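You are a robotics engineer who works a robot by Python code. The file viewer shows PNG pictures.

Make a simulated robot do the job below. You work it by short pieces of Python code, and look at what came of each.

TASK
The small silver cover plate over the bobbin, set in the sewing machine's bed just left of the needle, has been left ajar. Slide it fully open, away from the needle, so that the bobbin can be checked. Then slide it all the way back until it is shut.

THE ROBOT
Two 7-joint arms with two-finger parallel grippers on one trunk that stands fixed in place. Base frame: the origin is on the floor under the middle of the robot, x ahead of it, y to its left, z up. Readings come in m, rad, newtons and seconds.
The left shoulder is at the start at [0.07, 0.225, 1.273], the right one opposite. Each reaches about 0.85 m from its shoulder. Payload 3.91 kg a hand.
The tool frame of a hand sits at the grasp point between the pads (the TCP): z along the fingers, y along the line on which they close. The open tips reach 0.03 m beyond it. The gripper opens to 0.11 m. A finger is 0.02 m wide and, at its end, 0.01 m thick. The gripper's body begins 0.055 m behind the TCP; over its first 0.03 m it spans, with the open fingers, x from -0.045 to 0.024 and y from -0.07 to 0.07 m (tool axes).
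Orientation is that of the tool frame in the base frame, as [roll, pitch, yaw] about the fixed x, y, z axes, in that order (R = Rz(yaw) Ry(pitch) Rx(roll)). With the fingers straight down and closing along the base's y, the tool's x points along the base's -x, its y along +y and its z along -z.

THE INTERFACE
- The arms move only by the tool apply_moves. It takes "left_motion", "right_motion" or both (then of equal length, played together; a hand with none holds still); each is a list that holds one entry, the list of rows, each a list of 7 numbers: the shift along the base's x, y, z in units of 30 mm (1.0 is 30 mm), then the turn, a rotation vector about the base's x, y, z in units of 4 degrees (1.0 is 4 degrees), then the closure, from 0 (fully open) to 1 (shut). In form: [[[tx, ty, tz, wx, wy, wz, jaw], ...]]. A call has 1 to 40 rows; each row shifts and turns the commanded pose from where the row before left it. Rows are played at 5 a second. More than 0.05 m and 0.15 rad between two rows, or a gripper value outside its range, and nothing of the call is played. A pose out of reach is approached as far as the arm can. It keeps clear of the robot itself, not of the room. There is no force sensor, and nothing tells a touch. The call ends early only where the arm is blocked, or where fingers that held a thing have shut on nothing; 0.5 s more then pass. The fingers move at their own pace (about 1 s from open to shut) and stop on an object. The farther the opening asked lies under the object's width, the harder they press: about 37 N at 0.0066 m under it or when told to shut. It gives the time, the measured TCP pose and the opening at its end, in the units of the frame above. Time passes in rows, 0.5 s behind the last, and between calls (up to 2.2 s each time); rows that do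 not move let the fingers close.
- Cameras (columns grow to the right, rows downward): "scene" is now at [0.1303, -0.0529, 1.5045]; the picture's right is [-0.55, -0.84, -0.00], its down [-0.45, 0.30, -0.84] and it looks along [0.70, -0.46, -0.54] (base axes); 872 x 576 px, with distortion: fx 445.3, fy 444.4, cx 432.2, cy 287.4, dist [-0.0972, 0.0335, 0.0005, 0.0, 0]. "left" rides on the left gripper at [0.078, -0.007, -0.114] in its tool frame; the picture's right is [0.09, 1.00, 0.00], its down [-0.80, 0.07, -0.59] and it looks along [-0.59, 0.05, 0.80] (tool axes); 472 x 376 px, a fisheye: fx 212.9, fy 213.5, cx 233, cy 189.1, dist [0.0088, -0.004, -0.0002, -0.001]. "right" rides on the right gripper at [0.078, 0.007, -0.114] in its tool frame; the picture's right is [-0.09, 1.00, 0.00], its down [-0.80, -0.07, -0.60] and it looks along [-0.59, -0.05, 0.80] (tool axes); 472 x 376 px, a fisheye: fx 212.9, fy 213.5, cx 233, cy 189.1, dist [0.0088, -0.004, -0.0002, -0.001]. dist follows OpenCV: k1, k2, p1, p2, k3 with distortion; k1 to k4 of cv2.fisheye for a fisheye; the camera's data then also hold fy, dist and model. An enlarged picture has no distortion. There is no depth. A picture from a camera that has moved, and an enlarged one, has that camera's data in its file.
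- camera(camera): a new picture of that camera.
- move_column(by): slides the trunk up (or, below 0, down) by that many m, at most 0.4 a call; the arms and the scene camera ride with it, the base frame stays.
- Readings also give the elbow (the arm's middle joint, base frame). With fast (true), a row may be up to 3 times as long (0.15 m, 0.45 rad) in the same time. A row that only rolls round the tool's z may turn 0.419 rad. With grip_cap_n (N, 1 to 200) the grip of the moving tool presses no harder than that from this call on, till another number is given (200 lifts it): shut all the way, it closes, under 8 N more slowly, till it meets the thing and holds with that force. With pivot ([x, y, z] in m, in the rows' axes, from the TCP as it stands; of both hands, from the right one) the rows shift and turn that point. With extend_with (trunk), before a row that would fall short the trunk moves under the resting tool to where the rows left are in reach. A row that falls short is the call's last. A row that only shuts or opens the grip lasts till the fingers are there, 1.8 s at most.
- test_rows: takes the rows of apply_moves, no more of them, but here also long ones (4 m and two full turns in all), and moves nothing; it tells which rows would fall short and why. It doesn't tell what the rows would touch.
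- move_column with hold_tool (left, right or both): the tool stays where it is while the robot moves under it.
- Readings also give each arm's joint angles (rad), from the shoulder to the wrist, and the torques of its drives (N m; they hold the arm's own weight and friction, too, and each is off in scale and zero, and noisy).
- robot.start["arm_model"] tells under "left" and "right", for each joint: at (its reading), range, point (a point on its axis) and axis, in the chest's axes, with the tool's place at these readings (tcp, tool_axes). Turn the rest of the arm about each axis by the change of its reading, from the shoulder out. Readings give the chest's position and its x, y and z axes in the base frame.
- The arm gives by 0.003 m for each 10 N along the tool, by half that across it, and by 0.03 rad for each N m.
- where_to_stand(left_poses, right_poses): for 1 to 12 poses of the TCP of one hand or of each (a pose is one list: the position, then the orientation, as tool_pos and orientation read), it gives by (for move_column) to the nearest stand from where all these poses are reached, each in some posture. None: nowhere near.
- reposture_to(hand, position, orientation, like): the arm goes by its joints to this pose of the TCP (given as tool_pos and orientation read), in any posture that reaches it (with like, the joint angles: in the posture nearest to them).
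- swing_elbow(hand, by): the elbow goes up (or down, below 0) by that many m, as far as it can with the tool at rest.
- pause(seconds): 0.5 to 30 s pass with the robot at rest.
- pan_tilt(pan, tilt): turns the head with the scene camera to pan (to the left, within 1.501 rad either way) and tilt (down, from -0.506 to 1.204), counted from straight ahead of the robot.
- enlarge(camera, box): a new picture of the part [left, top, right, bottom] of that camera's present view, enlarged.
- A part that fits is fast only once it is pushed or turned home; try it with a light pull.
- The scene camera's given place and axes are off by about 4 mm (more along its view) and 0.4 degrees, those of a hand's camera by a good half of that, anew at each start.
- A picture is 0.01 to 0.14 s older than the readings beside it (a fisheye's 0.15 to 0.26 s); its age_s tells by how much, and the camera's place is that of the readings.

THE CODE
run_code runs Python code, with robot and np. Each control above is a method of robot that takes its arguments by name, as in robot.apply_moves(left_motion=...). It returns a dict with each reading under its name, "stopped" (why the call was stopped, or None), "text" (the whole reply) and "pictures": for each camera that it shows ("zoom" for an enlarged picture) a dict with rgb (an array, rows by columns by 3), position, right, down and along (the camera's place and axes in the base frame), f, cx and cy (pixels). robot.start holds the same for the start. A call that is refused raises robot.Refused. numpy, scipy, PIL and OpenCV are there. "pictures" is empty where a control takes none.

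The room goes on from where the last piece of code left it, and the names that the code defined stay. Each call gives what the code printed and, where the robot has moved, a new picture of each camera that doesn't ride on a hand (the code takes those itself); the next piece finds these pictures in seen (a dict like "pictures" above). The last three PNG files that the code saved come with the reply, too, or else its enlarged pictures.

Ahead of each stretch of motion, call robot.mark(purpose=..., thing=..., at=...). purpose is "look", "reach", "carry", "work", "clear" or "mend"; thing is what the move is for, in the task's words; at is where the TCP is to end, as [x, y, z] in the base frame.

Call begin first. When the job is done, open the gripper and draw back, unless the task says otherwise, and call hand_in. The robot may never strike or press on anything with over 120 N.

Request:
begin()

```text
The code runs in /workdir/runs/start0.
t: 0.0
left_tool_pos: [0.4432, -0.0339, 0.9187]
left_orientation: [3.14, -0.001, -3.141]
left_finger_gap: 0.11
left_joint angles: [0.278, -0.138, -0.644, 1.655, 0.154, -1.96, 0.511]
left_joint torques: [7.82, -9.89, 0.78, 10.48, -0.01, -0.05, 0.05]
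left_elbow: [0.1654, 0.1697, 0.9936]
right_tool_pos: [0.3882, -0.4137, 0.9973]
right_orientation: [3.14, -0.002, -3.14]
right_finger_gap: 0.1099
right_joint angles: [-0.374, 2.042, 0.037, 2.0, -1.052, 0.246, 2.164]
right_joint torques: [9.58, 10.98, 6.23, -1.93, -0.08, 0.12, 0.0]
right_elbow: [0.139, -0.4926, 1.3912]
trunk travel left (down, up): [-0.768, 0.172]
chest position: [0.0047, -0.0031, 1.2735]
chest axes: [[1.0, 0.0004, -0.0032], [-0.0004, 1.0, 0.0022], [0.0032, -0.0022, 1.0]]
head pan, tilt: [-0.581, 0.569]
at 0 s; pictures: scene
```

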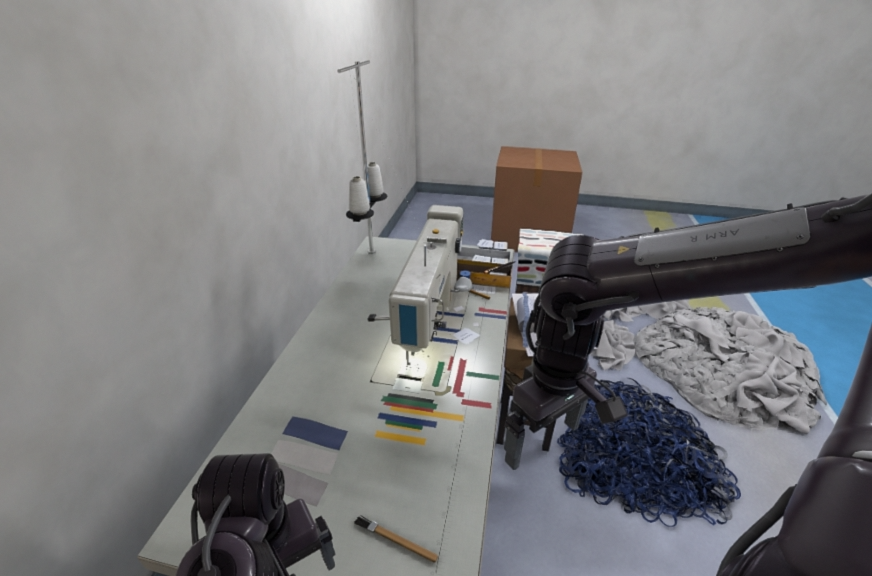

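```python
from PIL import Image
import cv2
print({k:v for k,v in robot.start.items() if k not in ('pictures',)})
p=robot.start['pictures']['scene']
print({k:v for k,v in p.items() if k!='rgb'})
z=robot.enlarge(camera='scene',box=[350,320,480,420])
z1=z['pictures']['zoom']
print({k:v for k,v in z1.items() if k!='rgb'}, z1['rgb'].shape)
Image.fromarray(z1['rgb']).save('z1.png')
for c in ('left','right'):
    r=robot.camera(camera=c)
    Image.fromarray(r['pictures'][c]['rgb']).save(c+'.png')
    print({k:v for k,v in r['pictures'][c].items() if k!='rgb'})
```

```text
{'stopped': None, 'text': 't: 0.0\nleft_tool_pos: [0.4432, -0.0339, 0.9187]\nleft_orientation: [3.14, -0.001, -3.141]\nleft_finger_gap: 0.11\nleft_joint angles: [0.278, -0.138, -0.644, 1.655, 0.154, -1.96, 0.511]\nleft_joint torques: [7.82, -9.89, 0.78, 10.48, -0.01, -0.05, 0.05]\nleft_elbow: [0.1654, 0.1697, 0.9936]\nright_tool_pos: [0.3882, -0.4137, 0.9973]\nright_orientation: [3.14, -0.002, -3.14]\nright_finger_gap: 0.1099\nright_joint angles: [-0.374, 2.042, 0.037, 2.0, -1.052, 0.246, 2.164]\nright_joint torques: [9.58, 10.98, 6.23, -1.93, -0.08, 0.12, 0.0]\nright_elbow: [0.139, -0.4926, 1.3912]\ntrunk travel left (down, up): [-0.768, 0.172]\nchest position: [0.0047, -0.0031, 1.2735]\nchest axes: [[1.0, 0.0004, -0.0032], [-0.0004, 1.0, 0.0022], [0.0032, -0.0022, 1.0]]\nhead pan, tilt: [-0.581, 0.569]', 't': 0.0, 'left_tool_pos': [0.4432, -0.0339, 0.9187], 'left_orientation': [3.14, -0.001, -3.141], 'left_finger_gap': 0.11, 'left_joint angles': [0.278, -0.138, -0.644, 1.655, 0.154, -1.96, 0.511], 'left_joint torques': [7.82, -9.89, 0.78, 10.48, -0.01, -0.05, 0.05], 'left_elbow': [0.1654, 0.1697, 0.9936], 'right_tool_pos': [0.3882, -0.4137, 0.9973], 'right_orientation': [3.14, -0.002, -3.14], 'right_finger_gap':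 0.1099, 'right_joint angles': [-0.374, 2.042, 0.037, 2.0, -1.052, 0.246, 2.164], 'right_joint torques': [9.58, 10.98, 6.23, -1.93, -0.08, 0.12, 0.0], 'right_elbow': [0.139, -0.4926, 1.3912], 'trunk travel left (down, up)': [-0.768, 0.172], 'chest position': [0.0047, -0.0031, 1.2735], 'chest axes': [[1.0, 0.0004, -0.0032], [-0.0004, 1.0, 0.0022], [0.0032, -0.0022, 1.0]], 'head pan, tilt': [-0.581, 0.569], 'arm_model': {'left': {'at': [0.27716, -0.13806, -0.64368, 1.65457, 0.15359, -1.95966, 0.51208], 'range': [[-1.15192, 2.96706], [-0.40143, 2.56563], [-2.56563, 2.56563], [0.03491, 2.51327], [-1.46608, 1.46608], [-2.00713, 2.00713], [-3.00197, 3.00197]], 'point': [[0.0659, 0.1578, 0.0001], [0.0659, 0.2278, -0.0001], [0.0906, 0.2152, -0.0857], [0.1631, 0.174, -0.2795], [0.3751, 0.0049, -0.1895], [0.4354, -0.029, -0.1606], [0.4357, -0.0292, -0.2156]], 'axis': [[0.0, -1.0, 0.0022], [0.9609, 0.0006, 0.2767], [-0.2741, 0.1397, 0.9515], [-0.6072, -0.7924, -0.0586], [-0.3355, 0.1888, 0.9229], [-0.4898, -0.8719, 0.0004], [-0.0054, 0.0034, 1.0]], 'slides': [False, False, False, False, False, False, False], 'tcp': [0.4365, -0.0296, -0.3506], 'tool_axes': [[-1.0, -0.0004, -0.0054], [-0.0003, 1.0, -0.0034], [0.0054, -0.0034, -1.0]]}, 'right': {'at': [-0.37315, 2.04221, 0.037, 1.9998, -1.05191, 0.24662, 2.16491], 'range': [[-1.15192, 2.96706], [-0.40143, 2.56563], [-2.56563, 2.56563], [0.03491, 2.51327], [-1.46608, 1.46608], [-2.00713, 2.00713], [-3.00197, 3.00197]], 'point': [[0.0659, -0.1522, 0.0007], [0.0659, -0.2222, 0.0009], [0.0807, -0.3023, 0.0392], [0.1341, -0.4889, 0.1219], [0.37, -0.3953, -0.0093], [0.3806, -0.4107, -0.0819], [0.3809, -0.4108, -0.1369]], 'axis': [[0.0, -1.0, 0.0022], [-0.9323, 0.0008, 0.3616], [0.1642, -0.89, 0.4253], [0.2875, 0.4556, 0.8424], [0.5419, -0.8027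, 0.2492], [0.8284, 0.5601, 0.0029], [0.0054, -0.0028, -1.0]], 'slides': [False, False, False, False, False, False, False], 'tcp': [0.3817, -0.4112, -0.2719], 'tool_axes': [[-1.0, -0.0005, -0.0054], [-0.0005, 1.0, -0.0028], [0.0054, -0.0028, -1.0]]}}}
{'position': array([ 0.1303, -0.0529,  1.5045]), 'right': array([-5.489e-01, -8.359e-01, -1.000e-04]), 'down': array([-0.4527,  0.2973, -0.8406]), 'along': array([ 0.7027, -0.4614, -0.5416]), 'f': 445.3, 'cx': 432.2, 'cy': 287.4, 'fy': 444.4, 'dist': array([-0.0972,  0.0335,  0.0005,  0.    ,  0.    ]), 'model': 'radial', 'age_s': 0.022}
{'position': array([ 0.1303, -0.0529,  1.5045]), 'right': array([-5.489e-01, -8.359e-01, -1.000e-04]), 'down': array([-0.4527,  0.2973, -0.8406]), 'along': array([ 0.7027, -0.4614, -0.5416]), 'f': 2525.4, 'cx': 534.7, 'cy': -185.3, 'age_s': 0.022} (577, 872, 3)
{'position': array([ 0.3651, -0.0409,  1.0332]), 'right': array([-0.0892,  0.9961,  0.0019]), 'down': array([0.8014, 0.0707, 0.5939]), 'along': array([ 0.5914,  0.0545, -0.8046]), 'f': 212.9, 'cx': 233.0, 'cy': 189.1, 'fy': 213.5, 'dist': array([ 0.0088, -0.004 , -0.0002, -0.001 ]), 'model': 'fisheye', 'age_s': 0.227}
{'position': array([ 0.312 , -0.4096,  1.1105]), 'right': array([0.0865, 0.9963, 0.0026]), 'down': array([ 0.8017, -0.0711,  0.5935]), 'along': array([ 0.5914, -0.0493, -0.8049]), 'f': 212.9, 'cx': 233.0, 'cy': 189.1, 'fy': 213.5, 'dist': array([ 0.0088, -0.004 , -0.0002, -0.001 ]), 'model': 'fisheye', 'age_s': 0.159}
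at 0 s; pictures: z1.png, left.png, right.png
```

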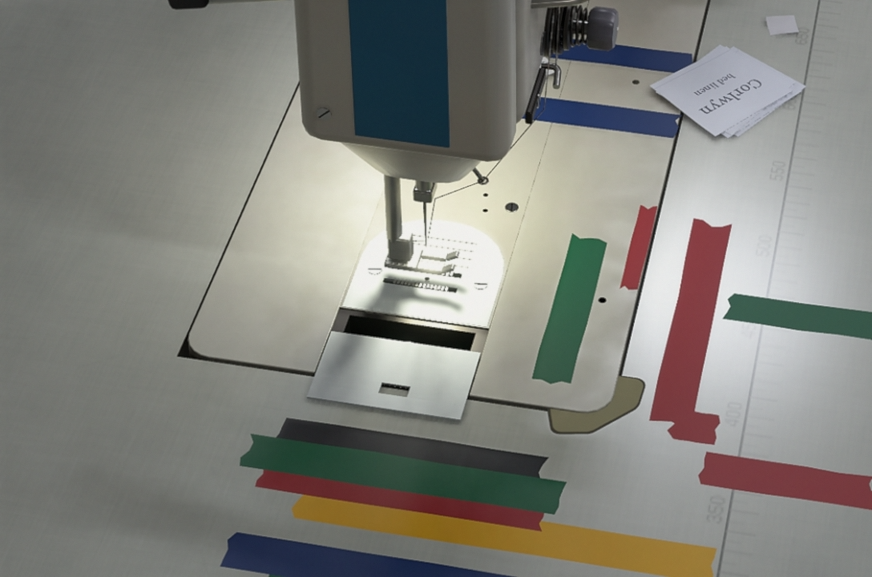

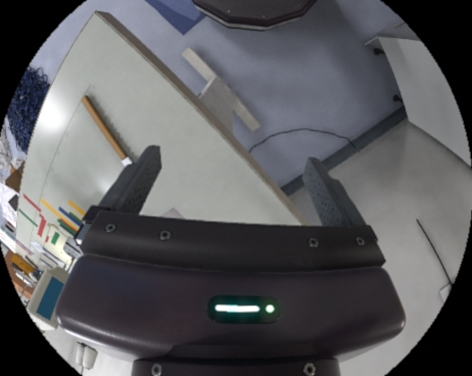

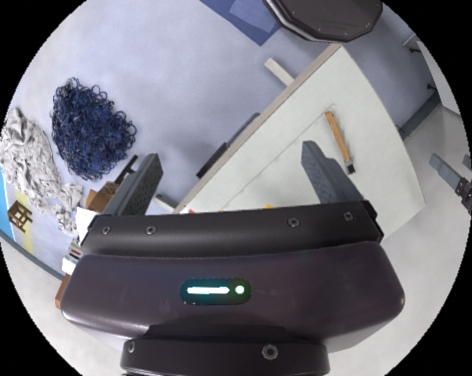

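```python
def zoom(cam,box,name):
    z=robot.enlarge(camera=cam,box=box)['pictures']['zoom']
    Image.fromarray(z['rgb']).save(name)
    return z
z2=zoom('scene',[385,360,435,398],'z2.png')
print({k:v for k,v in z2.items() if k!='rgb'}, z2['rgb'].shape)
zl=zoom('left',[0,170,130,330],'zl.png')
print({k:v for k,v in zl.items() if k!='rgb'}, zl['rgb'].shape)
z3=zoom('scene',[300,190,560,450],'z3.png')
print({k:v for k,v in z3.items() if k!='rgb'}, z3['rgb'].shape)
```

```text
{'position': array([ 0.1303, -0.0529,  1.5045]), 'right': array([-5.489e-01, -8.359e-01, -1.000e-04]), 'down': array([-0.4527,  0.2973, -0.8406]), 'along': array([ 0.7027, -0.4614, -0.5416]), 'f': 6504.5, 'cx': 762.3, 'cy': -1059.3, 'age_s': 0.022} (577, 872, 3)
{'position': array([ 0.3651, -0.0409,  1.0332]), 'right': array([-0.0892,  0.9961,  0.0019]), 'down': array([0.8014, 0.0707, 0.5939]), 'along': array([ 0.5914,  0.0545, -0.8046]), 'f': 205.0, 'cx': 439.4, 'cy': 32.3, 'age_s': 0.227} (472, 472, 3)
{'position': array([ 0.1303, -0.0529,  1.5045]), 'right': array([-5.489e-01, -8.359e-01, -1.000e-04]), 'down': array([-0.4527,  0.2973, -0.8406]), 'along': array([ 0.7027, -0.4614, -0.5416]), 'f': 968.9, 'cx': 440.9, 'cy': 215.2, 'age_s': 0.022} (577, 872, 3)
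at 0 s; pictures: z2.png, zl.png, z3.png
```

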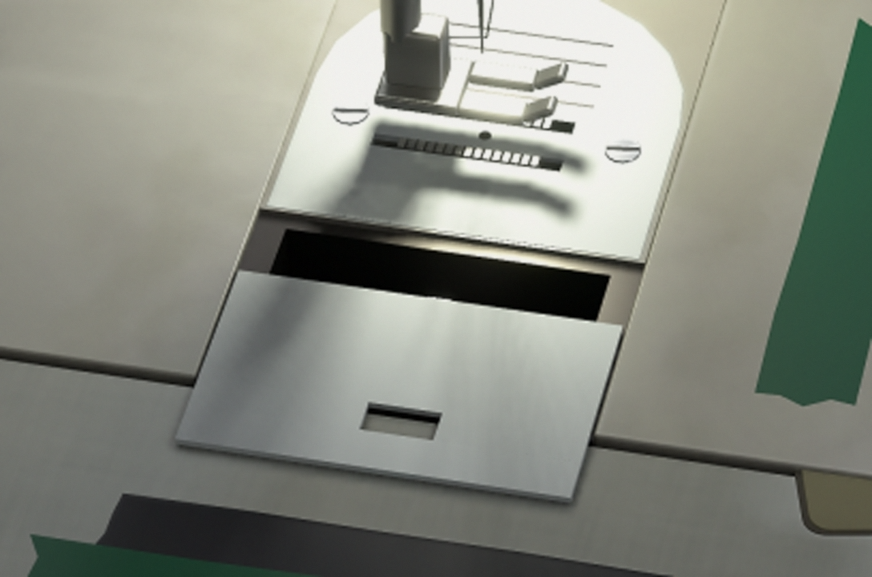

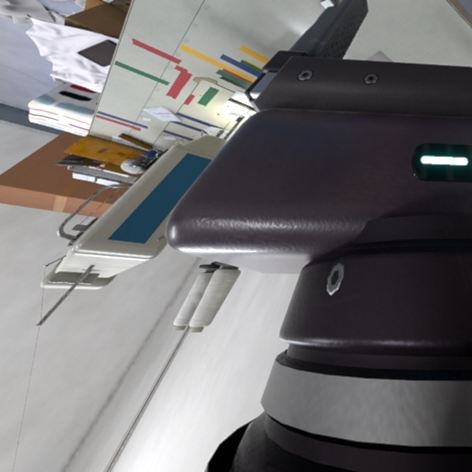

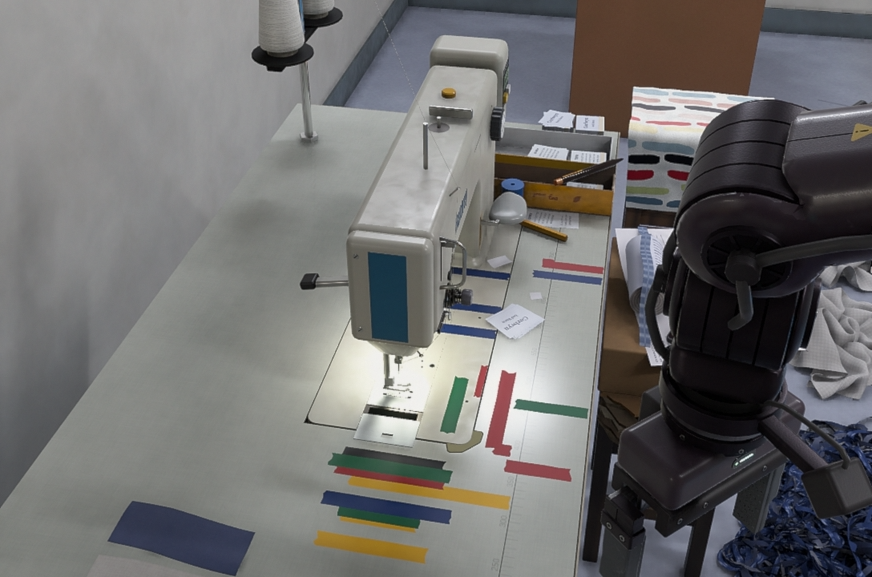

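```python
def Rm(c): return np.stack([np.array(c['right']),np.array(c['down']),np.array(c['along'])],1)
def proj(c,P):
    P=np.asarray(P,float); q=(P-np.array(c['position']))@Rm(c)
    fx=c['f']; fy=c.get('fy',fx); m=c.get('model')
    if m=='fisheye':
        r=np.hypot(q[...,0],q[...,1]); th=np.arctan2(r,q[...,2]); k=c['dist']
        td=th*(1+k[0]*th**2+k[1]*th**4+k[2]*th**6+k[3]*th**8)
        x=q[...,0]/np.maximum(r,1e-9)*td; y=q[...,1]/np.maximum(r,1e-9)*td
    else:
        x=q[...,0]/q[...,2]; y=q[...,1]/q[...,2]
        if m=='radial':
            k1,k2,p1,p2,k3=c['dist']; r2=x*x+y*y; s=1+k1*r2+k2*r2**2+k3*r2**3
            x,y=x*s+2*p1*x*y+p2*(r2+2*x*x), y*s+p1*(r2+2*y*y)+2*p2*x*y
    return np.stack([fx*x+c['cx'],fy*y+c['cy']],-1)
def ray(c,uv):
    fx=c['f']; fy=c.get('fy',fx); m=c.get('model')
    x=(uv[0]-c['cx'])/fx; y=(uv[1]-c['cy'])/fy
    if m=='fisheye':
        td=np.hypot(x,y); th=td; k=c['dist']
        for i in range(30): th=td/(1+k[0]*th**2+k[1]*th**4+k[2]*th**6+k[3]*th**8)
        d=np.array([x/td*np.sin(th),y/td*np.sin(th),np.cos(th)])
    elif m=='radial':
        K=np.array([[fx,0,c['cx']],[0,fy,c['cy']],[0,0,1]])
        u=cv2.undistortPoints(np.array([[uv]],float),K,np.array(c['dist']))[0,0]; d=np.array([u[0],u[1],1])
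    else: d=np.array([x,y,1.])
    d=Rm(c)@d; return d/np.linalg.norm(d)
def onz(c,uv,z):
    d=ray(c,uv); o=np.array(c['position']); return o+d*(z-o[2])/d[2]
def tri(obs):
    A=np.zeros((3,3)); b=np.zeros(3)
    for c,uv in obs:
        d=ray(c,uv); M=np.eye(3)-np.outer(d,d); A+=M; b+=M@np.array(c['position'])
    P=np.linalg.solve(A,b)
    return P,[float(np.linalg.norm(np.cross(P-np.array(c['position']),ray(c,uv)))) for c,uv in obs]
def ortho(c,cen,half,res,z,ang=0):
    n=int(2*half/res); s=(np.arange(n)-n/2+.5)*res
    a=np.array([np.cos(ang),np.sin(ang),0]); b=np.array([-np.sin(ang),np.cos(ang),0])
    U,V=np.meshgrid(s,s)
    P=np.array([cen[0],cen[1],z])-V[...,None]*a-U[...,None]*b
    uv=proj(c,P).astype(np.float32)
    return cv2.remap(np.ascontiguousarray(c['rgb']),uv[...,0],uv[...,1],cv2.INTER_LINEAR)
zl2=zoom('left',[5,185,85,265],'zl2.png')
zr2=zoom('right',[290,90,390,190],'zr2.png')
zs2=zoom('scene',[330,370,510,575],'zs2.png')
for z in (zl2,zr2,zs2): print({k:v for k,v in z.items() if k!='rgb'}, z['rgb'].shape)
```

```text
{'position': array([ 0.3651, -0.0409,  1.0332]), 'right': array([-0.0892,  0.9961,  0.0019]), 'down': array([0.8014, 0.0707, 0.5939]), 'along': array([ 0.5914,  0.0545, -0.8046]), 'f': 216.8, 'cx': 464.7, 'cy': 6.9, 'age_s': 0.227} (472, 472, 3)
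{'position': array([ 0.312 , -0.4096,  1.1105]), 'right': array([0.0865, 0.9963, 0.0026]), 'down': array([ 0.8017, -0.0711,  0.5935]), 'along': array([ 0.5914, -0.0493, -0.8049]), 'f': 651.6, 'cx': -178.8, 'cy': 439.1, 'age_s': 0.159} (472, 472, 3)
{'position': array([ 0.1303, -0.0529,  1.5045]), 'right': array([-5.489e-01, -8.359e-01, -1.000e-04]), 'down': array([-0.4527,  0.2973, -0.8406]), 'along': array([ 0.7027, -0.4614, -0.5416]), 'f': 1183.6, 'cx': 469.9, 'cy': -220.8, 'age_s': 0.022} (577, 872, 3)
at 0 s; pictures: zl2.png, zr2.png, zs2.png
```

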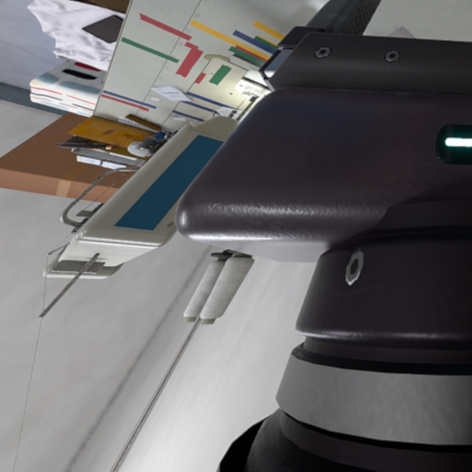

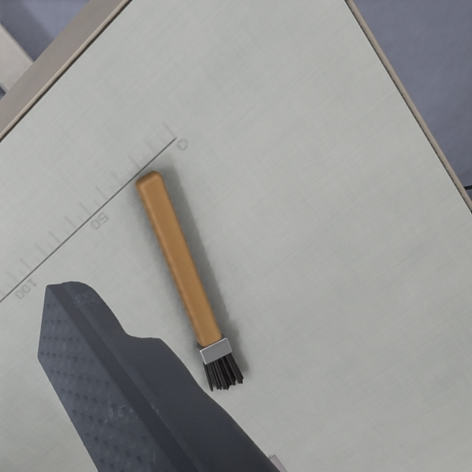

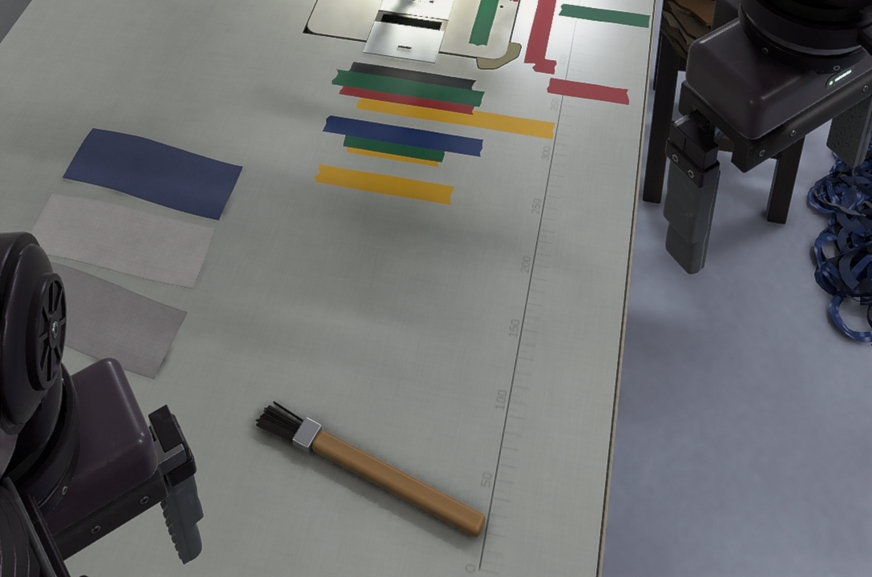

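```python
print(tri([(zr2,(176,138)),(zs2,(479.5,570))]))
print(tri([(zr2,(216,351)),(zs2,(307,431))]))
print('red tape end',tri([(zl2,(140,17)),(zs2,(628,97))]))
print('green tape end',tri([(zl2,(123,40)),(zs2,(649,21))]))
print('yellow tape end',tri([(zl2,(193,22)),(zs2,(553,130))]))
for z in (0.74,0.75,0.76,0.77,0.78):
    a=onz(zs2,(471,568),z); b=onz(zs2,(555,105),z); print(z,np.linalg.norm(a-b),a,b)
zl3=zoom('left',[60,70,150,180],'zl3.png')
zs3=zoom('scene',[400,500,490,576],'zs3.png')
zr3=zoom('right',[270,90,345,165],'zr3.png')
```

```text
(array([ 0.39991894, -0.2360695 ,  0.75463758]), [0.0005759541965281507, 0.0005759541965281815])
(array([ 0.52173361, -0.18787947,  0.76285381]), [0.0007983537070314797, 0.0007983537070314009])
red tape end (array([ 0.62038765, -0.52606184,  0.76858999]), [0.0026302367588914998, 0.0026302367588914017])
green tape end (array([ 0.67858895, -0.59800515,  0.76696224]), [0.0027722022548399582, 0.002772202254839844])
yellow tape end (array([ 0.62850217, -0.45691136,  0.76477875]), [0.00210226824650233, 0.002102268246502199])
0.74 0.35811961969109507 [ 0.40818442 -0.23610889  0.74      ] [ 0.66300591 -0.48773494  0.74      ]
0.75 0.3534352557971632 [ 0.40454957 -0.23371244  0.75      ] [ 0.65603788 -0.48204711  0.75      ]
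0.76 0.3487508919032312 [ 0.40091472 -0.23131598  0.76      ] [ 0.64906985 -0.47635927  0.76      ]
0.77 0.3440665280092993 [ 0.39727987 -0.22891953  0.77      ] [ 0.64210182 -0.47067144  0.77      ]
0.78 0.3393821641153673 [ 0.39364501 -0.22652308  0.78      ] [ 0.63513379 -0.4649836   0.78      ]
at 0 s; pictures: zl3.png, zs3.png, zr3.png
```

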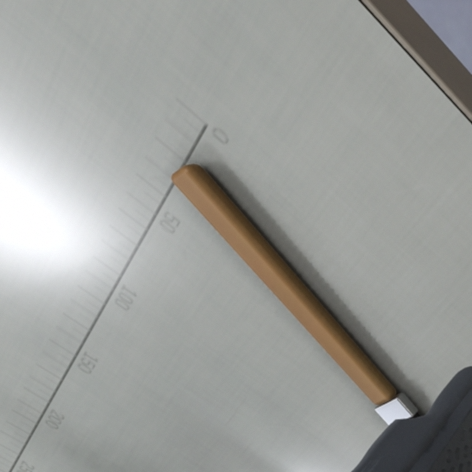

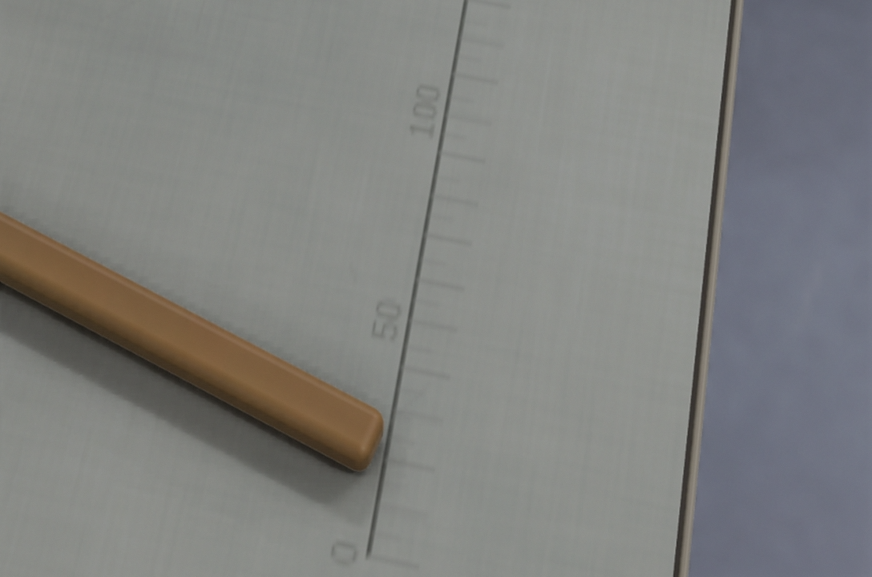

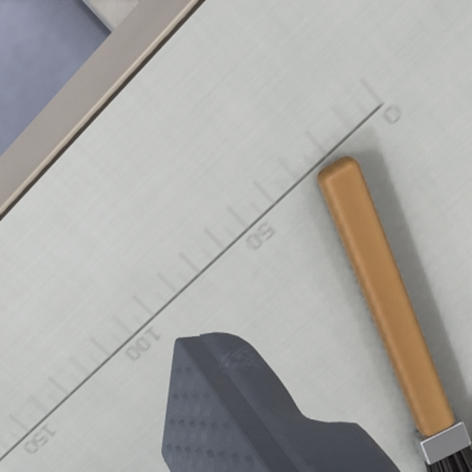

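```python
o=[(zl3,(206.5,124.5)),(zs3,(369,557)),(zr3,(382,103))]
print(tri(o)); print(tri([o[0],o[2]])); print(tri(o[:2])); print(tri(o[1:]))
Z=0.76
pts={'pl_farL':(239,270),'pl_farR':(623,325),'pl_nearR':(572,498),'pl_nearL':(176,440),'np_L':(261,208),'np_R':(645,261),'n1':(369,403),'n2':(442,412),'n3':(433,440),'n4':(359,429),'bedL':(195,377),'bedR':(595,436)}
W={k:onz(z2,v,Z) for k,v in pts.items()}
for k,v in W.items(): print(k,v.round(4))
d1=W['pl_nearL']-W['np_L']; d2=W['pl_nearR']-W['np_R']
print(np.degrees(np.arctan2(d1[1],d1[0])),np.degrees(np.arctan2(d2[1],d2[0])))
e=W['pl_farR']-W['pl_farL']; print(np.linalg.norm(e),np.degrees(np.arctan2(e[1],e[0])))
print(np.linalg.norm(W['pl_farL']-W['pl_nearL']),np.linalg.norm(W['pl_farL']-W['np_L']),np.linalg.norm(W['pl_farR']-W['np_R']))
Image.fromarray(ortho(z1,(0.73,-0.44),0.15,0.0004,Z,np.radians(-44.7))).save('o1.png')
# head
print('blue bottom right', tri([(z3,(407,343)),(zl2,(197,136))]))
print('blue top right', tri([(z3,(406,256)),(zl2,(116,225))]))
print('blue top left', tri([(z3,(368,253)),(zl2,(152,230))]))
print('pin top', tri([(z3,(425,123)),(zl2,(41,316))]))
```

```text
(array([ 0.3994004 , -0.23748403,  0.75886999]), [0.00259162571441959, 0.0026923525423405287, 0.0006886298671383478])
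(array([ 0.39990022, -0.23881296,  0.76013462]), [0.0011088290251956134, 0.0011088290251955212])
(array([ 0.39849568, -0.23527865,  0.76311853]), [0.0024041771267340243, 0.0024041771267340967])
(array([ 0.39971774, -0.23618586,  0.75447821]), [0.00043943711234211785, 0.0004394371123419861])
pl_farL [ 0.8132 -0.4008  0.76  ]
pl_farR [ 0.769  -0.4458  0.76  ]
pl_nearR [ 0.742  -0.4195  0.76  ]
pl_nearL [ 0.7862 -0.3744  0.76  ]
np_L [ 0.8235 -0.4108  0.76  ]
np_R [ 0.7791 -0.4564  0.76  ]
n1 [ 0.7765 -0.4035  0.76  ]
n2 [ 0.7686 -0.412   0.76  ]
n3 [ 0.7642 -0.4078  0.76  ]
n4 [ 0.7726 -0.3994  0.76  ]
bedL [ 0.7964 -0.3834  0.76  ]
bedR [ 0.7511 -0.4293  0.76  ]
135.74881932313977 135.16642526146538
0.06303510735912399 -134.5005515203522
0.03780102952866028 0.014342495040165371 0.014646044152230977
blue bottom right (array([ 0.76815673, -0.43008515,  0.87738128]), [0.00128644361289003, 0.0012864436128898345])
blue top right (array([ 0.77514802, -0.43544461,  0.97670465]), [0.001293256609939651, 0.0012932566099397463])
blue top left (array([ 0.79638579, -0.40715811,  0.9782062 ]), [0.0005353947064785808, 0.0005353947064786482])
pin top (array([ 0.88397897, -0.52809191,  1.04362536]), [7.610685994989533e-05, 7.610685994961954e-05])
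at 0 s; pictures: o1.png
```

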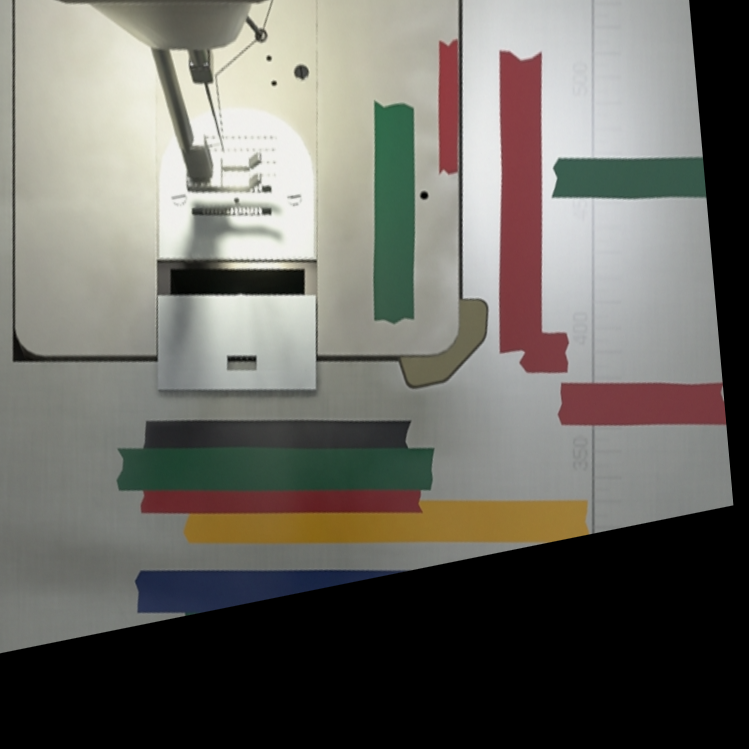

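```python
from scipy.spatial.transform import Rotation as Rot
za=zoom('scene',[490,340,640,480],'za.png')
zb=zoom('scene',[495,425,540,475],'zb.png')
zc=zoom('right',[420,140,472,210],'zc.png')
ang=np.radians(135.4); U=np.array([np.cos(ang),np.sin(ang),0]); V=np.array([np.sin(ang),-np.cos(ang),0]); K=np.array([0,0,1.])
O=np.array([0.8013,-0.4336,0.76])
def Rt(th):
    th=np.radians(th); z=-np.cos(th)*K-np.sin(th)*U; x=np.cos(th)*U-np.sin(th)*K
    return np.stack([x,np.cross(z,x),z],1)
for th in (35,40,45):
    R=Rt(th); e=Rot.from_matrix(R).as_euler('xyz')
    poses=[list(O+U*u+K*h-R[:,2]*0.03-R[:,0]*0.007)+list(e) for u,h in ((0.06,0.05),(0.035,-0.003),(0.065,-0.003),(0.012,-0.003))]
    r=robot.where_to_stand(right_poses=poses); print(th,e,r['text'])
```

```text
35 [-3.14159265  0.61086524  2.36317581] by: None
40 [3.14159265 0.6981317  2.36317581] by: None
45 [3.14159265 0.78539816 2.36317581] by: -0.3
at 0 s; pictures: scene, za.png, zb.png, zc.png
```

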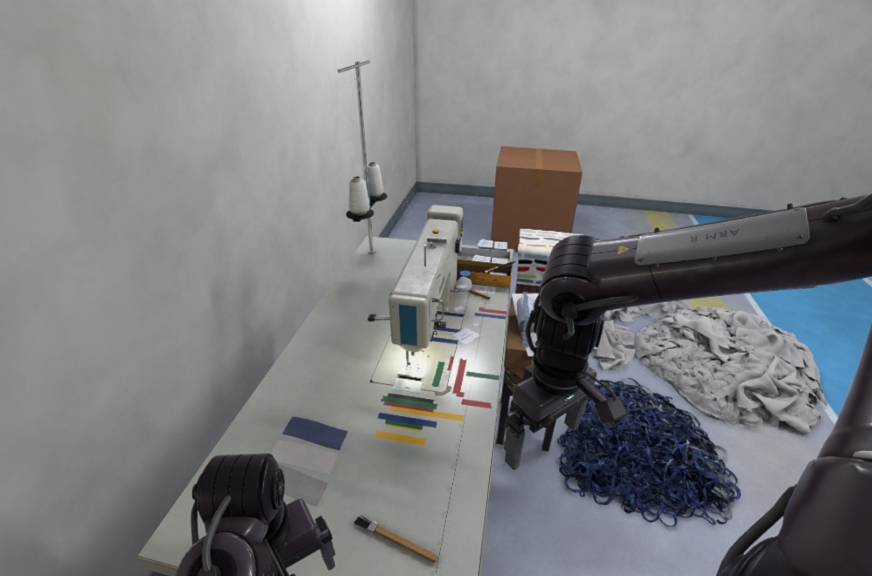

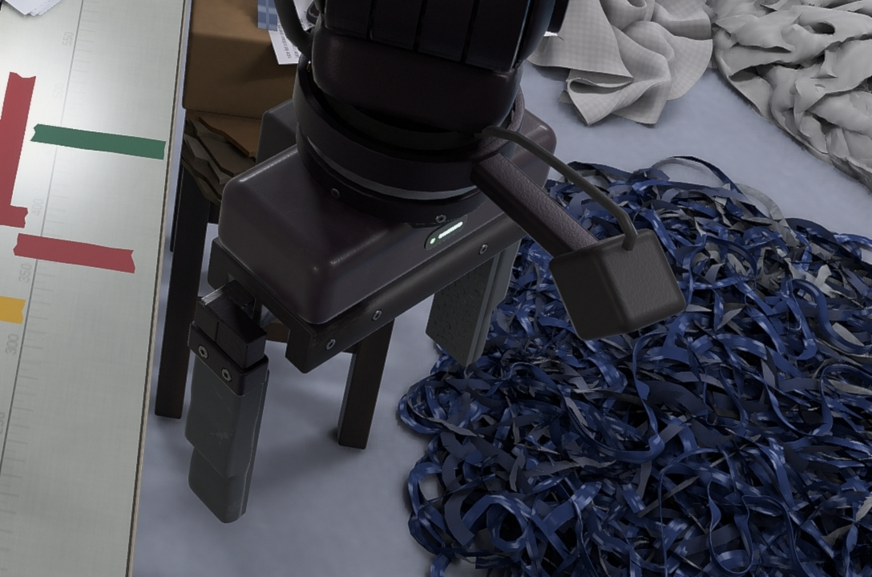

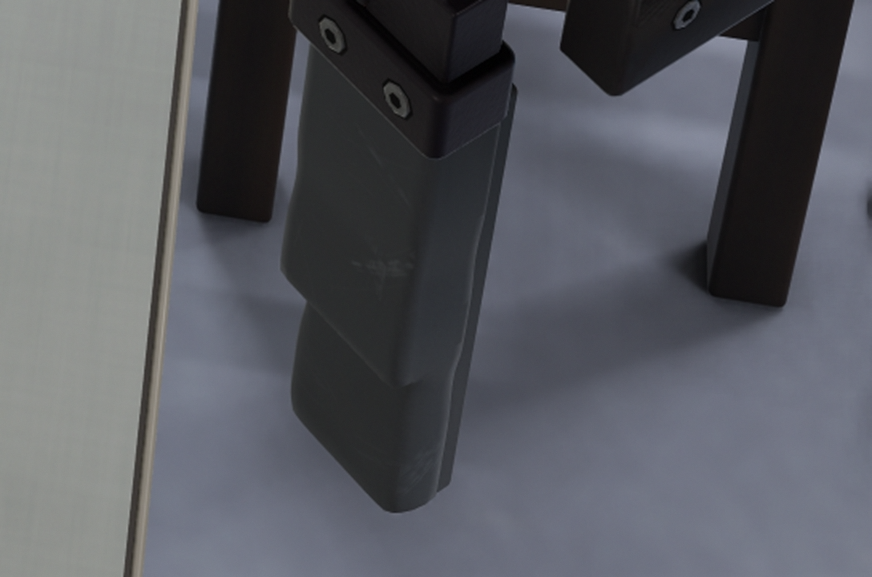

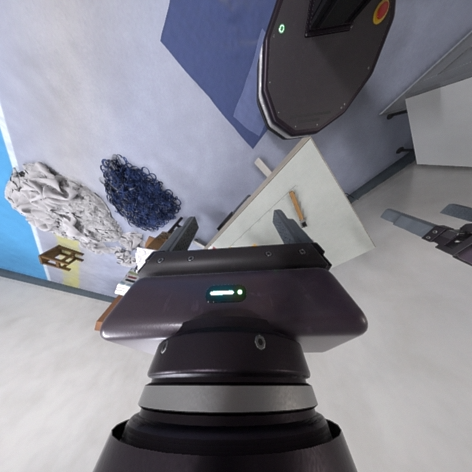

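```python
from scipy.optimize import least_squares
AM=robot.start['arm_model']; CP=np.array(robot.start['chest position']); CA=np.array(robot.start['chest axes']).T
def fk(h,q,dz=0):
    m=AM[h]; R=np.eye(3); t=np.zeros(3); pts=[]; axs=[]
    for i in range(7):
        p=np.array(m['point'][i]); a=np.array(m['axis'][i]); a=a/np.linalg.norm(a)
        pts.append(R@p+t); axs.append(R@a)
        Ri=Rot.from_rotvec(a*(q[i]-m['at'][i])).as_matrix()
        t=t+R@(p-Ri@p); R=R@Ri
    c=CP+np.array([0,0,dz])
    return CA@(R@np.array(m['tcp'])+t)+c, CA@R@np.array(m['tool_axes']).T, np.array(pts)@CA.T+c, np.array(axs)@CA.T
def ik(h,P,R,dz,q0):
    rg=np.array(AM[h]['range']); q0=np.clip(q0,rg[:,0]+.021,rg[:,1]-.021)
    def f(q):
        p,r,_,_=fk(h,q,dz); return np.r_[(p-P)*10,Rot.from_matrix(r@R.T).as_rotvec(),0.003*(q-q0)]
    s=least_squares(f,q0,bounds=(rg[:,0]+.02,rg[:,1]-.02)); return s.x,np.linalg.norm(s.fun[:3])/10,np.linalg.norm(s.fun[3:6])
qr=np.array(robot.start['right_joint angles']); ql=np.array(robot.start['left_joint angles'])
print(fk('right',qr)[:2])
def Rg(th,psi=0,top=False):
    th=np.radians(th); ps=np.radians(psi); D=np.cos(ps)*U-np.sin(ps)*V
    z=-np.cos(th)*K-np.sin(th)*D; x=np.cos(th)*D-np.sin(th)*K
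    if top: x=-x
    return np.stack([x,np.cross(z,x),z],1)
def tcp_for(R,u,h,v=0):
    s=1 if R[2,0]<0 else -1
    return O+U*u+V*v+K*h-R[:,2]*0.03-s*R[:,0]*0.01
for top,th,psi in ((0,42,0),(0,45,0),(0,45,10),(0,48,0),(0,48,10),(1,50,0),(1,55,0),(1,55,15),(1,50,15)):
    R=Rg(th,psi,top)
    for dz in (-0.2,-0.25,-0.3,-0.35):
        best=None
        for q7 in (-2,0,2):
            q0=np.array([1.2,0.5,0,0.7,0,0,q7])
            s=ik('right',tcp_for(R,0.012,-0.003),R,dz,q0)
            if best is None or s[1]+s[2]<best[1]+best[2]: best=s
        print(top,th,psi,dz,best[0].round(2),round(best[1],4),round(best[2],3))
```

```text
(array([ 0.38544442, -0.41356591,  0.99915191]), array([[-1.00001697e+00, -1.88853703e-03,  1.53553889e-03],
       [-1.86778304e-03,  1.00000436e+00, -9.06816239e-04],
       [-1.53435210e-03, -9.08274577e-04, -1.00002445e+00]]))
0 42 0 -0.2 [ 1.19  0.09 -0.    0.28  0.6  -0.78  0.13] 0.0 0.0
0 42 0 -0.25 [ 1.18  0.09 -0.02  0.44  0.69 -0.91  0.02] 0.0 0.0
0 42 0 -0.3 [ 1.21  0.11 -0.09  0.51  0.72 -1.04 -0.01] 0.0 0.0
0 42 0 -0.35 [ 1.26  0.15 -0.2   0.56  0.69 -1.18  0.04] 0.0 0.0
0 45 0 -0.2 [ 1.13  0.07  0.03  0.37  0.66 -0.73  0.06] 0.0 0.0
0 45 0 -0.25 [ 1.13  0.08 -0.01  0.51  0.73 -0.87 -0.02] 0.0 0.0
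0 45 0 -0.3 [ 1.17  0.1  -0.08  0.58  0.77 -0.99 -0.06] 0.0 0.0
0 45 0 -0.35 [ 1.23  0.14 -0.18  0.61  0.77 -1.12 -0.03] 0.0 0.0
0 45 10 -0.2 [ 0.95  0.14  0.01  0.68  0.45 -0.87  0.05] 0.0 0.0
0 45 10 -0.25 [ 0.97  0.17 -0.04  0.78  0.46 -1.01  0.05] 0.0 0.0
0 45 10 -0.3 [ 1.01  0.2  -0.1   0.84  0.45 -1.13  0.08] 0.0 0.0
0 45 10 -0.35 [ 1.08  0.24 -0.15  0.87  0.42 -1.23  0.11] 0.0 0.0
0 48 0 -0.2 [ 1.08  0.06  0.05  0.44  0.69 -0.69  0.03] 0.0 0.0
0 48 0 -0.25 [ 1.08  0.06  0.    0.57  0.76 -0.82 -0.05] 0.0 0.0
0 48 0 -0.3 [ 1.13  0.08 -0.06  0.63  0.81 -0.93 -0.1 ] 0.0 0.0
0 48 0 -0.35 [ 1.19  0.11 -0.14  0.65  0.84 -1.05 -0.11] 0.0 0.0
0 48 10 -0.2 [ 0.9   0.13  0.01  0.73  0.47 -0.82  0.04] 0.0 0.0
0 48 10 -0.25 [ 0.93  0.16 -0.04  0.83  0.49 -0.96  0.04] 0.0 0.0
0 48 10 -0.3 [ 0.97  0.2  -0.1   0.89  0.48 -1.08  0.06] 0.0 0.0
0 48 10 -0.35 [ 1.04  0.24 -0.16  0.92  0.45 -1.19  0.09] 0.0 0.0
1 50 0 -0.2 [ 0.98  0.34 -0.58  0.68  0.13 -1.01 -2.22] 0.0 0.0
1 50 0 -0.25 [ 1.01  0.4  -0.58  0.8   0.04 -1.12 -2.17] 0.0 0.0
1 50 0 -0.3 [ 1.06  0.42 -0.56  0.87 -0.04 -1.21 -2.15] 0.0 0.0
1 50 0 -0.35 [ 1.13  0.43 -0.53  0.89 -0.12 -1.29 -2.15] 0.0 0.0
1 55 0 -0.2 [ 0.94  0.34 -0.62  0.72  0.27 -0.96 -2.27] 0.0 0.0
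1 55 0 -0.25 [ 1.12 -0.14  0.58  0.65  0.84 -0.3   2.58] 0.0 0.0
1 55 0 -0.3 [ 1.17 -0.15  0.54  0.71  0.92 -0.37  2.52] 0.0 0.0
1 55 0 -0.35 [ 1.25 -0.15  0.51  0.71  0.99 -0.42  2.46] 0.0 0.0
1 55 15 -0.2 [ 0.91 -0.12  0.59  0.86  0.52 -0.49  2.53] 0.0 0.0
1 55 15 -0.25 [ 0.95 -0.14  0.55  0.94  0.61 -0.58  2.47] 0.0 0.0
1 55 15 -0.3 [ 1.01 -0.14  0.5   0.98  0.7  -0.66  2.41] 0.0 0.0
1 55 15 -0.35 [ 1.09 -0.12  0.46  0.99  0.8  -0.73  2.34] 0.0 0.0
1 50 15 -0.2 [ 0.98 -0.09  0.59  0.77  0.59 -0.55  2.5 ] 0.0 0.0
1 50 15 -0.25 [ 1.02 -0.1   0.54  0.85  0.69 -0.64  2.44] 0.0 0.0
1 50 15 -0.3 [ 1.09 -0.1   0.5   0.88  0.78 -0.71  2.38] 0.0 0.0
1 50 15 -0.35 [ 1.17 -0.09  0.45  0.87  0.88 -0.77  2.31] 0.0 0.0
at 0 s; pictures: none, as the robot has not moved
```

```python
for top,th,psi in ((0,42,10),(0,42,15),(0,45,10),(0,45,15),(0,45,20),(0,45,30),(0,48,10),(0,48,15),(1,55,0),(1,55,15),(1,50,15),(1,55,30)):
    R=Rg(th,psi,top); e=Rot.from_matrix(R).as_euler('xyz')
    poses=[list(tcp_for(R,u,h))+list(e) for u,h in ((0.06,0.05),(0.035,-0.003),(0.065,-0.003),(0.008,-0.005))]
    r=robot.where_to_stand(right_poses=poses); print(top,th,psi,r['text'])
# camera box size from the scene picture
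camp=np.array([0.312,-0.4096,1.1105]); print(proj(za,camp), 'mm/px',1000*((camp-za['position'])@za['along'])/za['f'])
tp=np.array(robot.start['right_tool_pos'])
for x in (-0.01,0.01):
    for y in (0.055,0.065): print(x,y,proj(zb,tp+np.array([x,y,-0.03])).round(), proj(zr3,tp+np.array([x,y,-0.03])).round())
print('mm/px',1000*((tp-zb['position'])@zb['along'])/zb['f'])
```

```text
0 42 10 by: -0.3
0 42 15 by: -0.3
0 45 10 by: -0.3
0 45 15 by: -0.3
0 45 20 by: -0.3
0 45 30 by: -0.3
0 48 10 by: -0.3
0 48 15 by: -0.3
1 55 0 by: -0.4
1 55 15 by: -0.4
1 50 15 by: -0.3
1 55 30 by: -0.4
[585.26629915 286.12069083] mm/px 0.2895398362345396
-0.01 0.055 [447. 472.] [200. 341.]
-0.01 0.065 [387. 511.] [270. 335.]
0.01 0.055 [339. 356.] [184. 460.]
0.01 0.065 [279. 393.] [248. 456.]
mm/px 0.1277974148905589
at 0 s; pictures: scene
```

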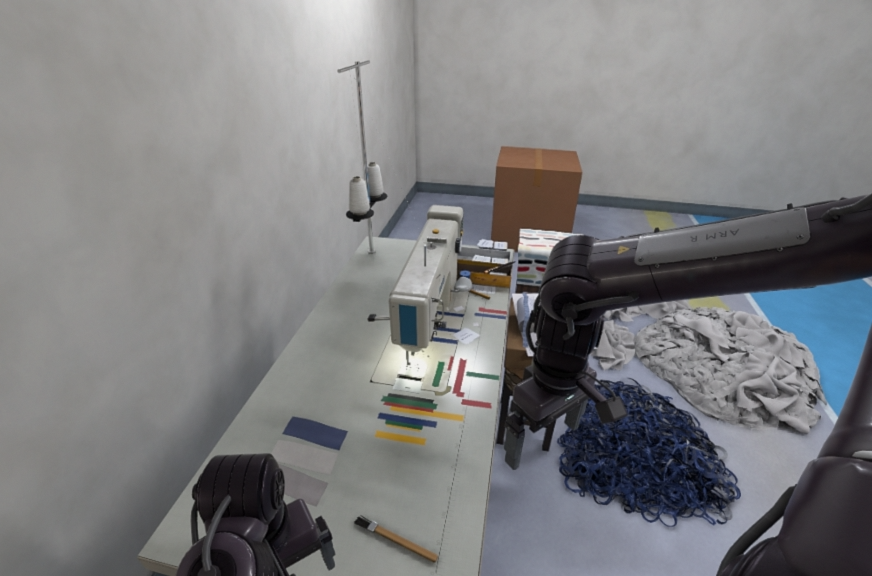

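```python
def pose(r,h='right'): return np.array(r[h+'_tool_pos']),Rot.from_euler('xyz',r[h+'_orientation']).as_matrix()
def rows_from(path,jaws):
    out=[]
    for (p0,R0),(p1,R1),j in zip(path[:-1],path[1:],jaws):
        out.append([float(x) for x in np.r_[(p1-p0)/0.03,np.degrees(Rot.from_matrix(R1@R0.T).as_rotvec())/4,j]])
    return out
def line(a,b,n,ease=True):
    w=Rot.from_matrix(b[1]@a[1].T).as_rotvec(); s=np.linspace(0,1,n+1)
    if ease: s=s*s*(3-2*s)
    return [(a[0]+(b[0]-a[0])*t,Rot.from_rotvec(w*t).as_matrix()@a[1]) for t in s]
P0=pose(robot.start)
for th,psi in ((45,0),(45,10),(45,20)):
    R=Rg(th,psi)
    path=line(P0,(tcp_for(R,0.08,0.04),R),16)+line((tcp_for(R,0.08,0.04),R),(tcp_for(R,0.01,-0.004),R),8,False)[1:]
    print(th,psi,robot.test_rows(right_motion=[rows_from(path,[1]*40)])['text'])
PL=pose(robot.start,'left')
q=ql.copy(); q2=qr.copy()
for dz in np.arange(0,-0.31,-0.05):
    q,e1,e2=ik('left',*PL,dz,q); q2,f1,f2=ik('right',*P0,dz,q2)
    print(round(dz,2),q.round(2),round(e1+e2,3),fk('left',q,dz)[2][3].round(2),'|',q2.round(2),round(f1+f2,3),fk('right',q2,dz)[2][3].round(2))
```

```text
45 0 right hand would fall short: row 9, 10, 11, 12, 13, 14, 15, 16, 17, 18, 19, 20, 21, 22, 23, 24 (row 9: joint 1, 2 at its end (1 is at the shoulder); short by 0.012 m and 0.035 rad; the last pose is in reach with the trunk moved by -0.15 m; with extend_with the robot looks for a place from which the rows are in reach)
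45 10 right hand would fall short: row 10, 11, 12, 13, 14, 15, 16, 17, 18, 19, 20, 21, 22, 23, 24 (row 10: joint 1, 2 at its end (1 is at the shoulder); short by 0.036 m and 0.087 rad; the last pose is in reach with the trunk moved by -0.1 m; with extend_with the robot looks for a place from which the rows are in reach)
45 20 right hand would fall short: row 10, 11, 12, 13, 14, 15, 16, 17, 18, 19, 20, 21, 22, 23, 24 (row 10: joint 1, 2 at its end (1 is at the shoulder); short by 0.029 m and 0.07 rad; the last pose is in reach with the trunk moved by -0.1 m; with extend_with the robot looks for a place from which the rows are in reach)
0.0 [ 0.29 -0.15 -0.64  1.63  0.15 -1.95  0.51] 0.0 [0.17 0.17 1.  ] | [-0.4   2.05  0.05  1.99 -1.04  0.25  2.16] 0.0 [ 0.14 -0.49  1.39]
-0.05 [ 0.26 -0.18 -0.58  1.77 -0.   -1.99  0.61] 0.103 [0.16 0.16 0.95] | [-0.24  2.08  0.04  2.01 -1.14  0.35  2.15] 0.0 [ 0.13 -0.49  1.36]
-0.1 [ 0.27 -0.18 -0.58  1.9  -0.   -1.99  0.61] 0.241 [0.16 0.16 0.9 ] | [-0.13  2.13  0.05  2.   -1.23  0.46  2.13] 0.0 [ 0.11 -0.48  1.33]
-0.15 [ 0.29 -0.19 -0.58  2.   -0.   -1.99  0.61] 0.374 [0.17 0.16 0.85] | [-0.06  2.2   0.09  1.97 -1.31  0.58  2.09] 0.0 [ 0.1  -0.47  1.3 ]
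-0.2 [ 0.33 -0.22 -0.57  2.08 -0.   -1.99  0.61] 0.502 [0.18 0.15 0.8 ] | [-0.02  2.28  0.13  1.91 -1.39  0.7   2.03] 0.0 [ 0.09 -0.45  1.27]
-0.25 [ 0.38 -0.25 -0.56  2.14 -0.   -1.99  0.61] 0.625 [0.19 0.14 0.76] | [ 0.    2.4   0.14  1.82 -1.45  0.84  1.93] 0.0 [ 0.09 -0.43  1.25]
-0.3 [ 0.45 -0.3  -0.54  2.17 -0.   -1.99  0.61] 0.743 [0.21 0.13 0.73] | [ 0.03  2.55  0.1   1.73 -1.45  0.98  1.84] 0.029 [ 0.08 -0.39  1.22]
at 0 s; pictures: scene
```

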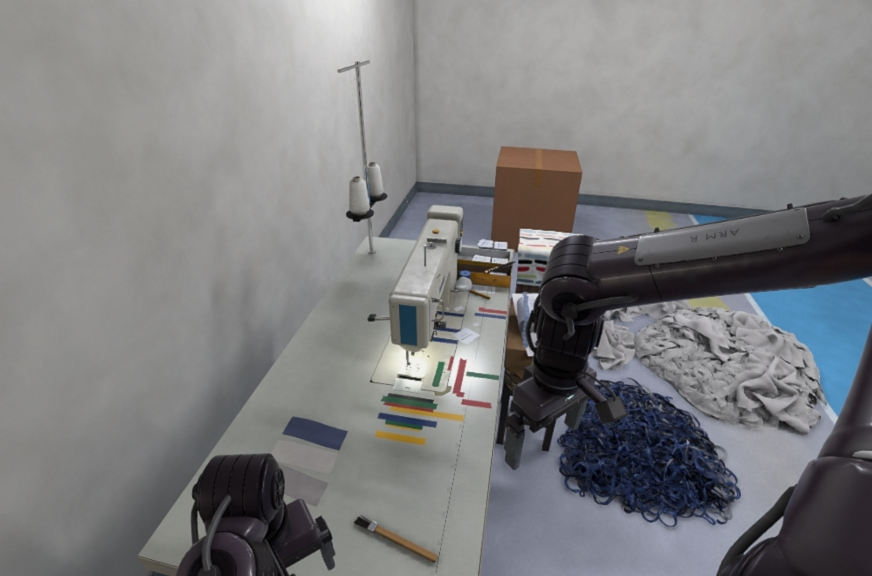

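```python
def muv(P): 
    P=np.asarray(P)-O; return np.stack([P@U,P@V,P@K],-1)
def box(x,y,z,n=7):
    return np.stack(np.meshgrid(np.linspace(*x,n),np.linspace(*y,2*n),np.linspace(*z,n)),-1).reshape(-1,3)
HB=np.r_[box((-.045,.024),(-.07,.07),(-.105,-.055)),box((-.045,.045),(-.045,.045),(-.22,-.105))]
CB=box((.062,.108),(-.012,.026),(-.148,-.102)); FB=box((-.01,.01),(-.01,.01),(-.055,.03))
def headclear(p,R,face=0.02):
    q=muv(np.r_[HB,CB,FB]@R.T+p)
    lo=np.array([-0.4,-0.04,0.09]); hi=np.array([face,0.045,0.25])
    return np.linalg.norm(np.maximum(np.maximum(lo-q,q-hi),0),axis=1).min(), muv(np.r_[HB,CB]@R.T+p)[:,2].min()
for th,psi in ((45,10),(45,20),(48,10),(48,15),(48,20),(48,30)):
    R=Rg(th,psi); p=tcp_for(R,0.015,-0.004)
    out=[]
    for dz in (-0.1,-0.15,-0.2):
        s=ik('right',p,R,dz,np.array([1.0,0.3,0,0.7,0,-0.7,0])); out.append((s[0][3].round(2),round(s[1],4)))
    print(th,psi,out,np.round(headclear(p,R),3))
# head outline on the plane u=face
def onu(c,uv,u):
    d=ray(c,uv); o=np.array(c['position']); return o+d*(u-(o-O)@U)/(d@U)
for face in (0.01,0.02):
    print(face,[muv(onu(z3,uv,face)).round(3) for uv in ((352,338),(430,347),(348,238),(433,240))])
R=Rg(47,15); pre=tcp_for(R,0.10,0.06)
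for like in ([0.8,0.3,0,1.1,0.3,-1,0.1],[0.7,0.6,-0.6,1.1,-0.2,-1,0.7],[0.7,0.8,-1.0,1.1,-0.5,-0.8,1.0]):
    qt,e1,e2=ik('right',pre,R,-0.1,np.array(like)); print(qt.round(2),e1)
    for t in np.linspace(0,1,11):
        p,r,pts,_=fk('right',qr+(qt-qr)*t,-0.1); print('  ',p.round(3),pts[3].round(2),np.round(headclear(p,r),3))
```

```text
45 10 [(np.float64(0.17), np.float64(0.0)), (np.float64(0.56), np.float64(0.0)), (np.float64(0.72), np.float64(0.0))] [0.009 0.02 ]
45 20 [(np.float64(0.44), np.float64(0.0)), (np.float64(0.69), np.float64(0.0)), (np.float64(0.83), np.float64(0.0))] [0.003 0.02 ]
48 10 [(np.float64(0.28), np.float64(0.0)), (np.float64(0.61), np.float64(0.0)), (np.float64(0.77), np.float64(0.0))] [0.015 0.011]
48 15 [(np.float64(0.43), np.float64(0.0)), (np.float64(0.69), np.float64(0.0)), (np.float64(0.83), np.float64(0.0))] [0.011 0.011]
48 20 [(np.float64(0.51), np.float64(0.0)), (np.float64(0.74), np.float64(0.0)), (np.float64(0.87), np.float64(0.0))] [0.008 0.011]
48 30 [(np.float64(0.56), np.float64(0.0)), (np.float64(0.77), np.float64(0.0)), (np.float64(0.9), np.float64(0.0))] [0.004 0.011]
0.01 [array([0.01, 0.04, 0.1 ]), array([ 0.01 , -0.042,  0.101]), array([0.01 , 0.038, 0.224]), array([ 0.01 , -0.045,  0.233])]
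0.02 [array([0.02 , 0.037, 0.109]), array([ 0.02 , -0.044,  0.11 ]), array([0.02 , 0.034, 0.231]), array([ 0.02 , -0.048,  0.24 ])]
[ 0.56  0.16 -0.12  1.19  0.43 -0.99  0.16] 1.4233781172003472e-07
   [ 0.385 -0.414  0.899] [ 0.14 -0.49  1.29] [0.329 0.194]
   [ 0.456 -0.419  0.907] [ 0.11 -0.51  1.25] [0.273 0.186]
   [ 0.519 -0.434  0.925] [ 0.1  -0.52  1.2 ] [0.213 0.186]
   [ 0.571 -0.459  0.947] [ 0.09 -0.52  1.14] [0.159 0.17 ]
   [ 0.609 -0.489  0.962] [ 0.09 -0.51  1.09] [0.123 0.156]
   [ 0.635 -0.515  0.965] [ 0.1  -0.49  1.04] [0.11 0.14]
   [ 0.655 -0.53   0.953] [ 0.12 -0.46  1.  ] [0.108 0.121]
   [ 0.671 -0.525  0.928] [ 0.15 -0.42  0.96] [0.09  0.101]
   [ 0.688 -0.496  0.897] [ 0.18 -0.38  0.94] [0.067 0.083]
   [ 0.704 -0.439  0.867] [ 0.21 -0.33  0.93] [0.024 0.073]
   [ 0.717 -0.356  0.848] [ 0.24 -0.27  0.93] [0.066 0.078]
[ 0.61  0.47 -0.44  1.22 -0.07 -1.07  0.93] 1.145505888931561e-07
   [ 0.385 -0.414  0.899] [ 0.14 -0.49  1.29] [0.329 0.194]
   [ 0.438 -0.433  0.9  ] [ 0.12 -0.51  1.26] [0.29  0.185]
   [ 0.485 -0.456  0.904] [ 0.1  -0.52  1.22] [0.251 0.179]
   [ 0.526 -0.479  0.906] [ 0.09 -0.53  1.17] [0.208 0.162]
   [ 0.561 -0.498  0.903] [ 0.09 -0.52  1.12] [0.175 0.139]
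   [ 0.591 -0.51   0.896] [ 0.1  -0.51  1.08] [0.149 0.116]
   [ 0.618 -0.509  0.883] [ 0.12 -0.49  1.04] [0.125 0.095]
   [ 0.645 -0.494  0.869] [ 0.15 -0.46  1.01] [0.095 0.078]
   [ 0.671 -0.464  0.856] [ 0.18 -0.43  0.98] [0.06  0.068]
   [ 0.696 -0.417  0.848] [ 0.21 -0.39  0.97] [0.043 0.068]
   [ 0.717 -0.356  0.848] [ 0.24 -0.35  0.96] [0.066 0.078]
[ 0.75  0.61 -0.68  1.2  -0.36 -1.02  1.38] 1.580449030816453e-07
   [ 0.385 -0.414  0.899] [ 0.14 -0.49  1.29] [0.329 0.194]
   [ 0.428 -0.442  0.899] [ 0.12 -0.51  1.26] [0.298 0.186]
   [ 0.465 -0.471  0.896] [ 0.1  -0.52  1.22] [0.267 0.175]
   [ 0.498 -0.494  0.89 ] [ 0.09 -0.53  1.18] [0.238 0.161]
   [ 0.528 -0.51   0.879] [ 0.09 -0.52  1.14] [0.21  0.137]
   [ 0.558 -0.516  0.865] [ 0.1  -0.51  1.1 ] [0.182 0.11 ]
   [ 0.589 -0.508  0.85 ] [ 0.12 -0.5   1.06] [0.151 0.088]
   [ 0.622 -0.488  0.838] [ 0.15 -0.48  1.03] [0.117 0.071]
   [ 0.655 -0.454  0.832] [ 0.18 -0.45  1.01] [0.08  0.063]
   [ 0.687 -0.41   0.835] [ 0.22 -0.42  1.  ] [0.06  0.065]
   [ 0.717 -0.356  0.848] [ 0.25 -0.39  1.  ] [0.066 0.078]
at 0 s; pictures: none, as the robot has not moved
```

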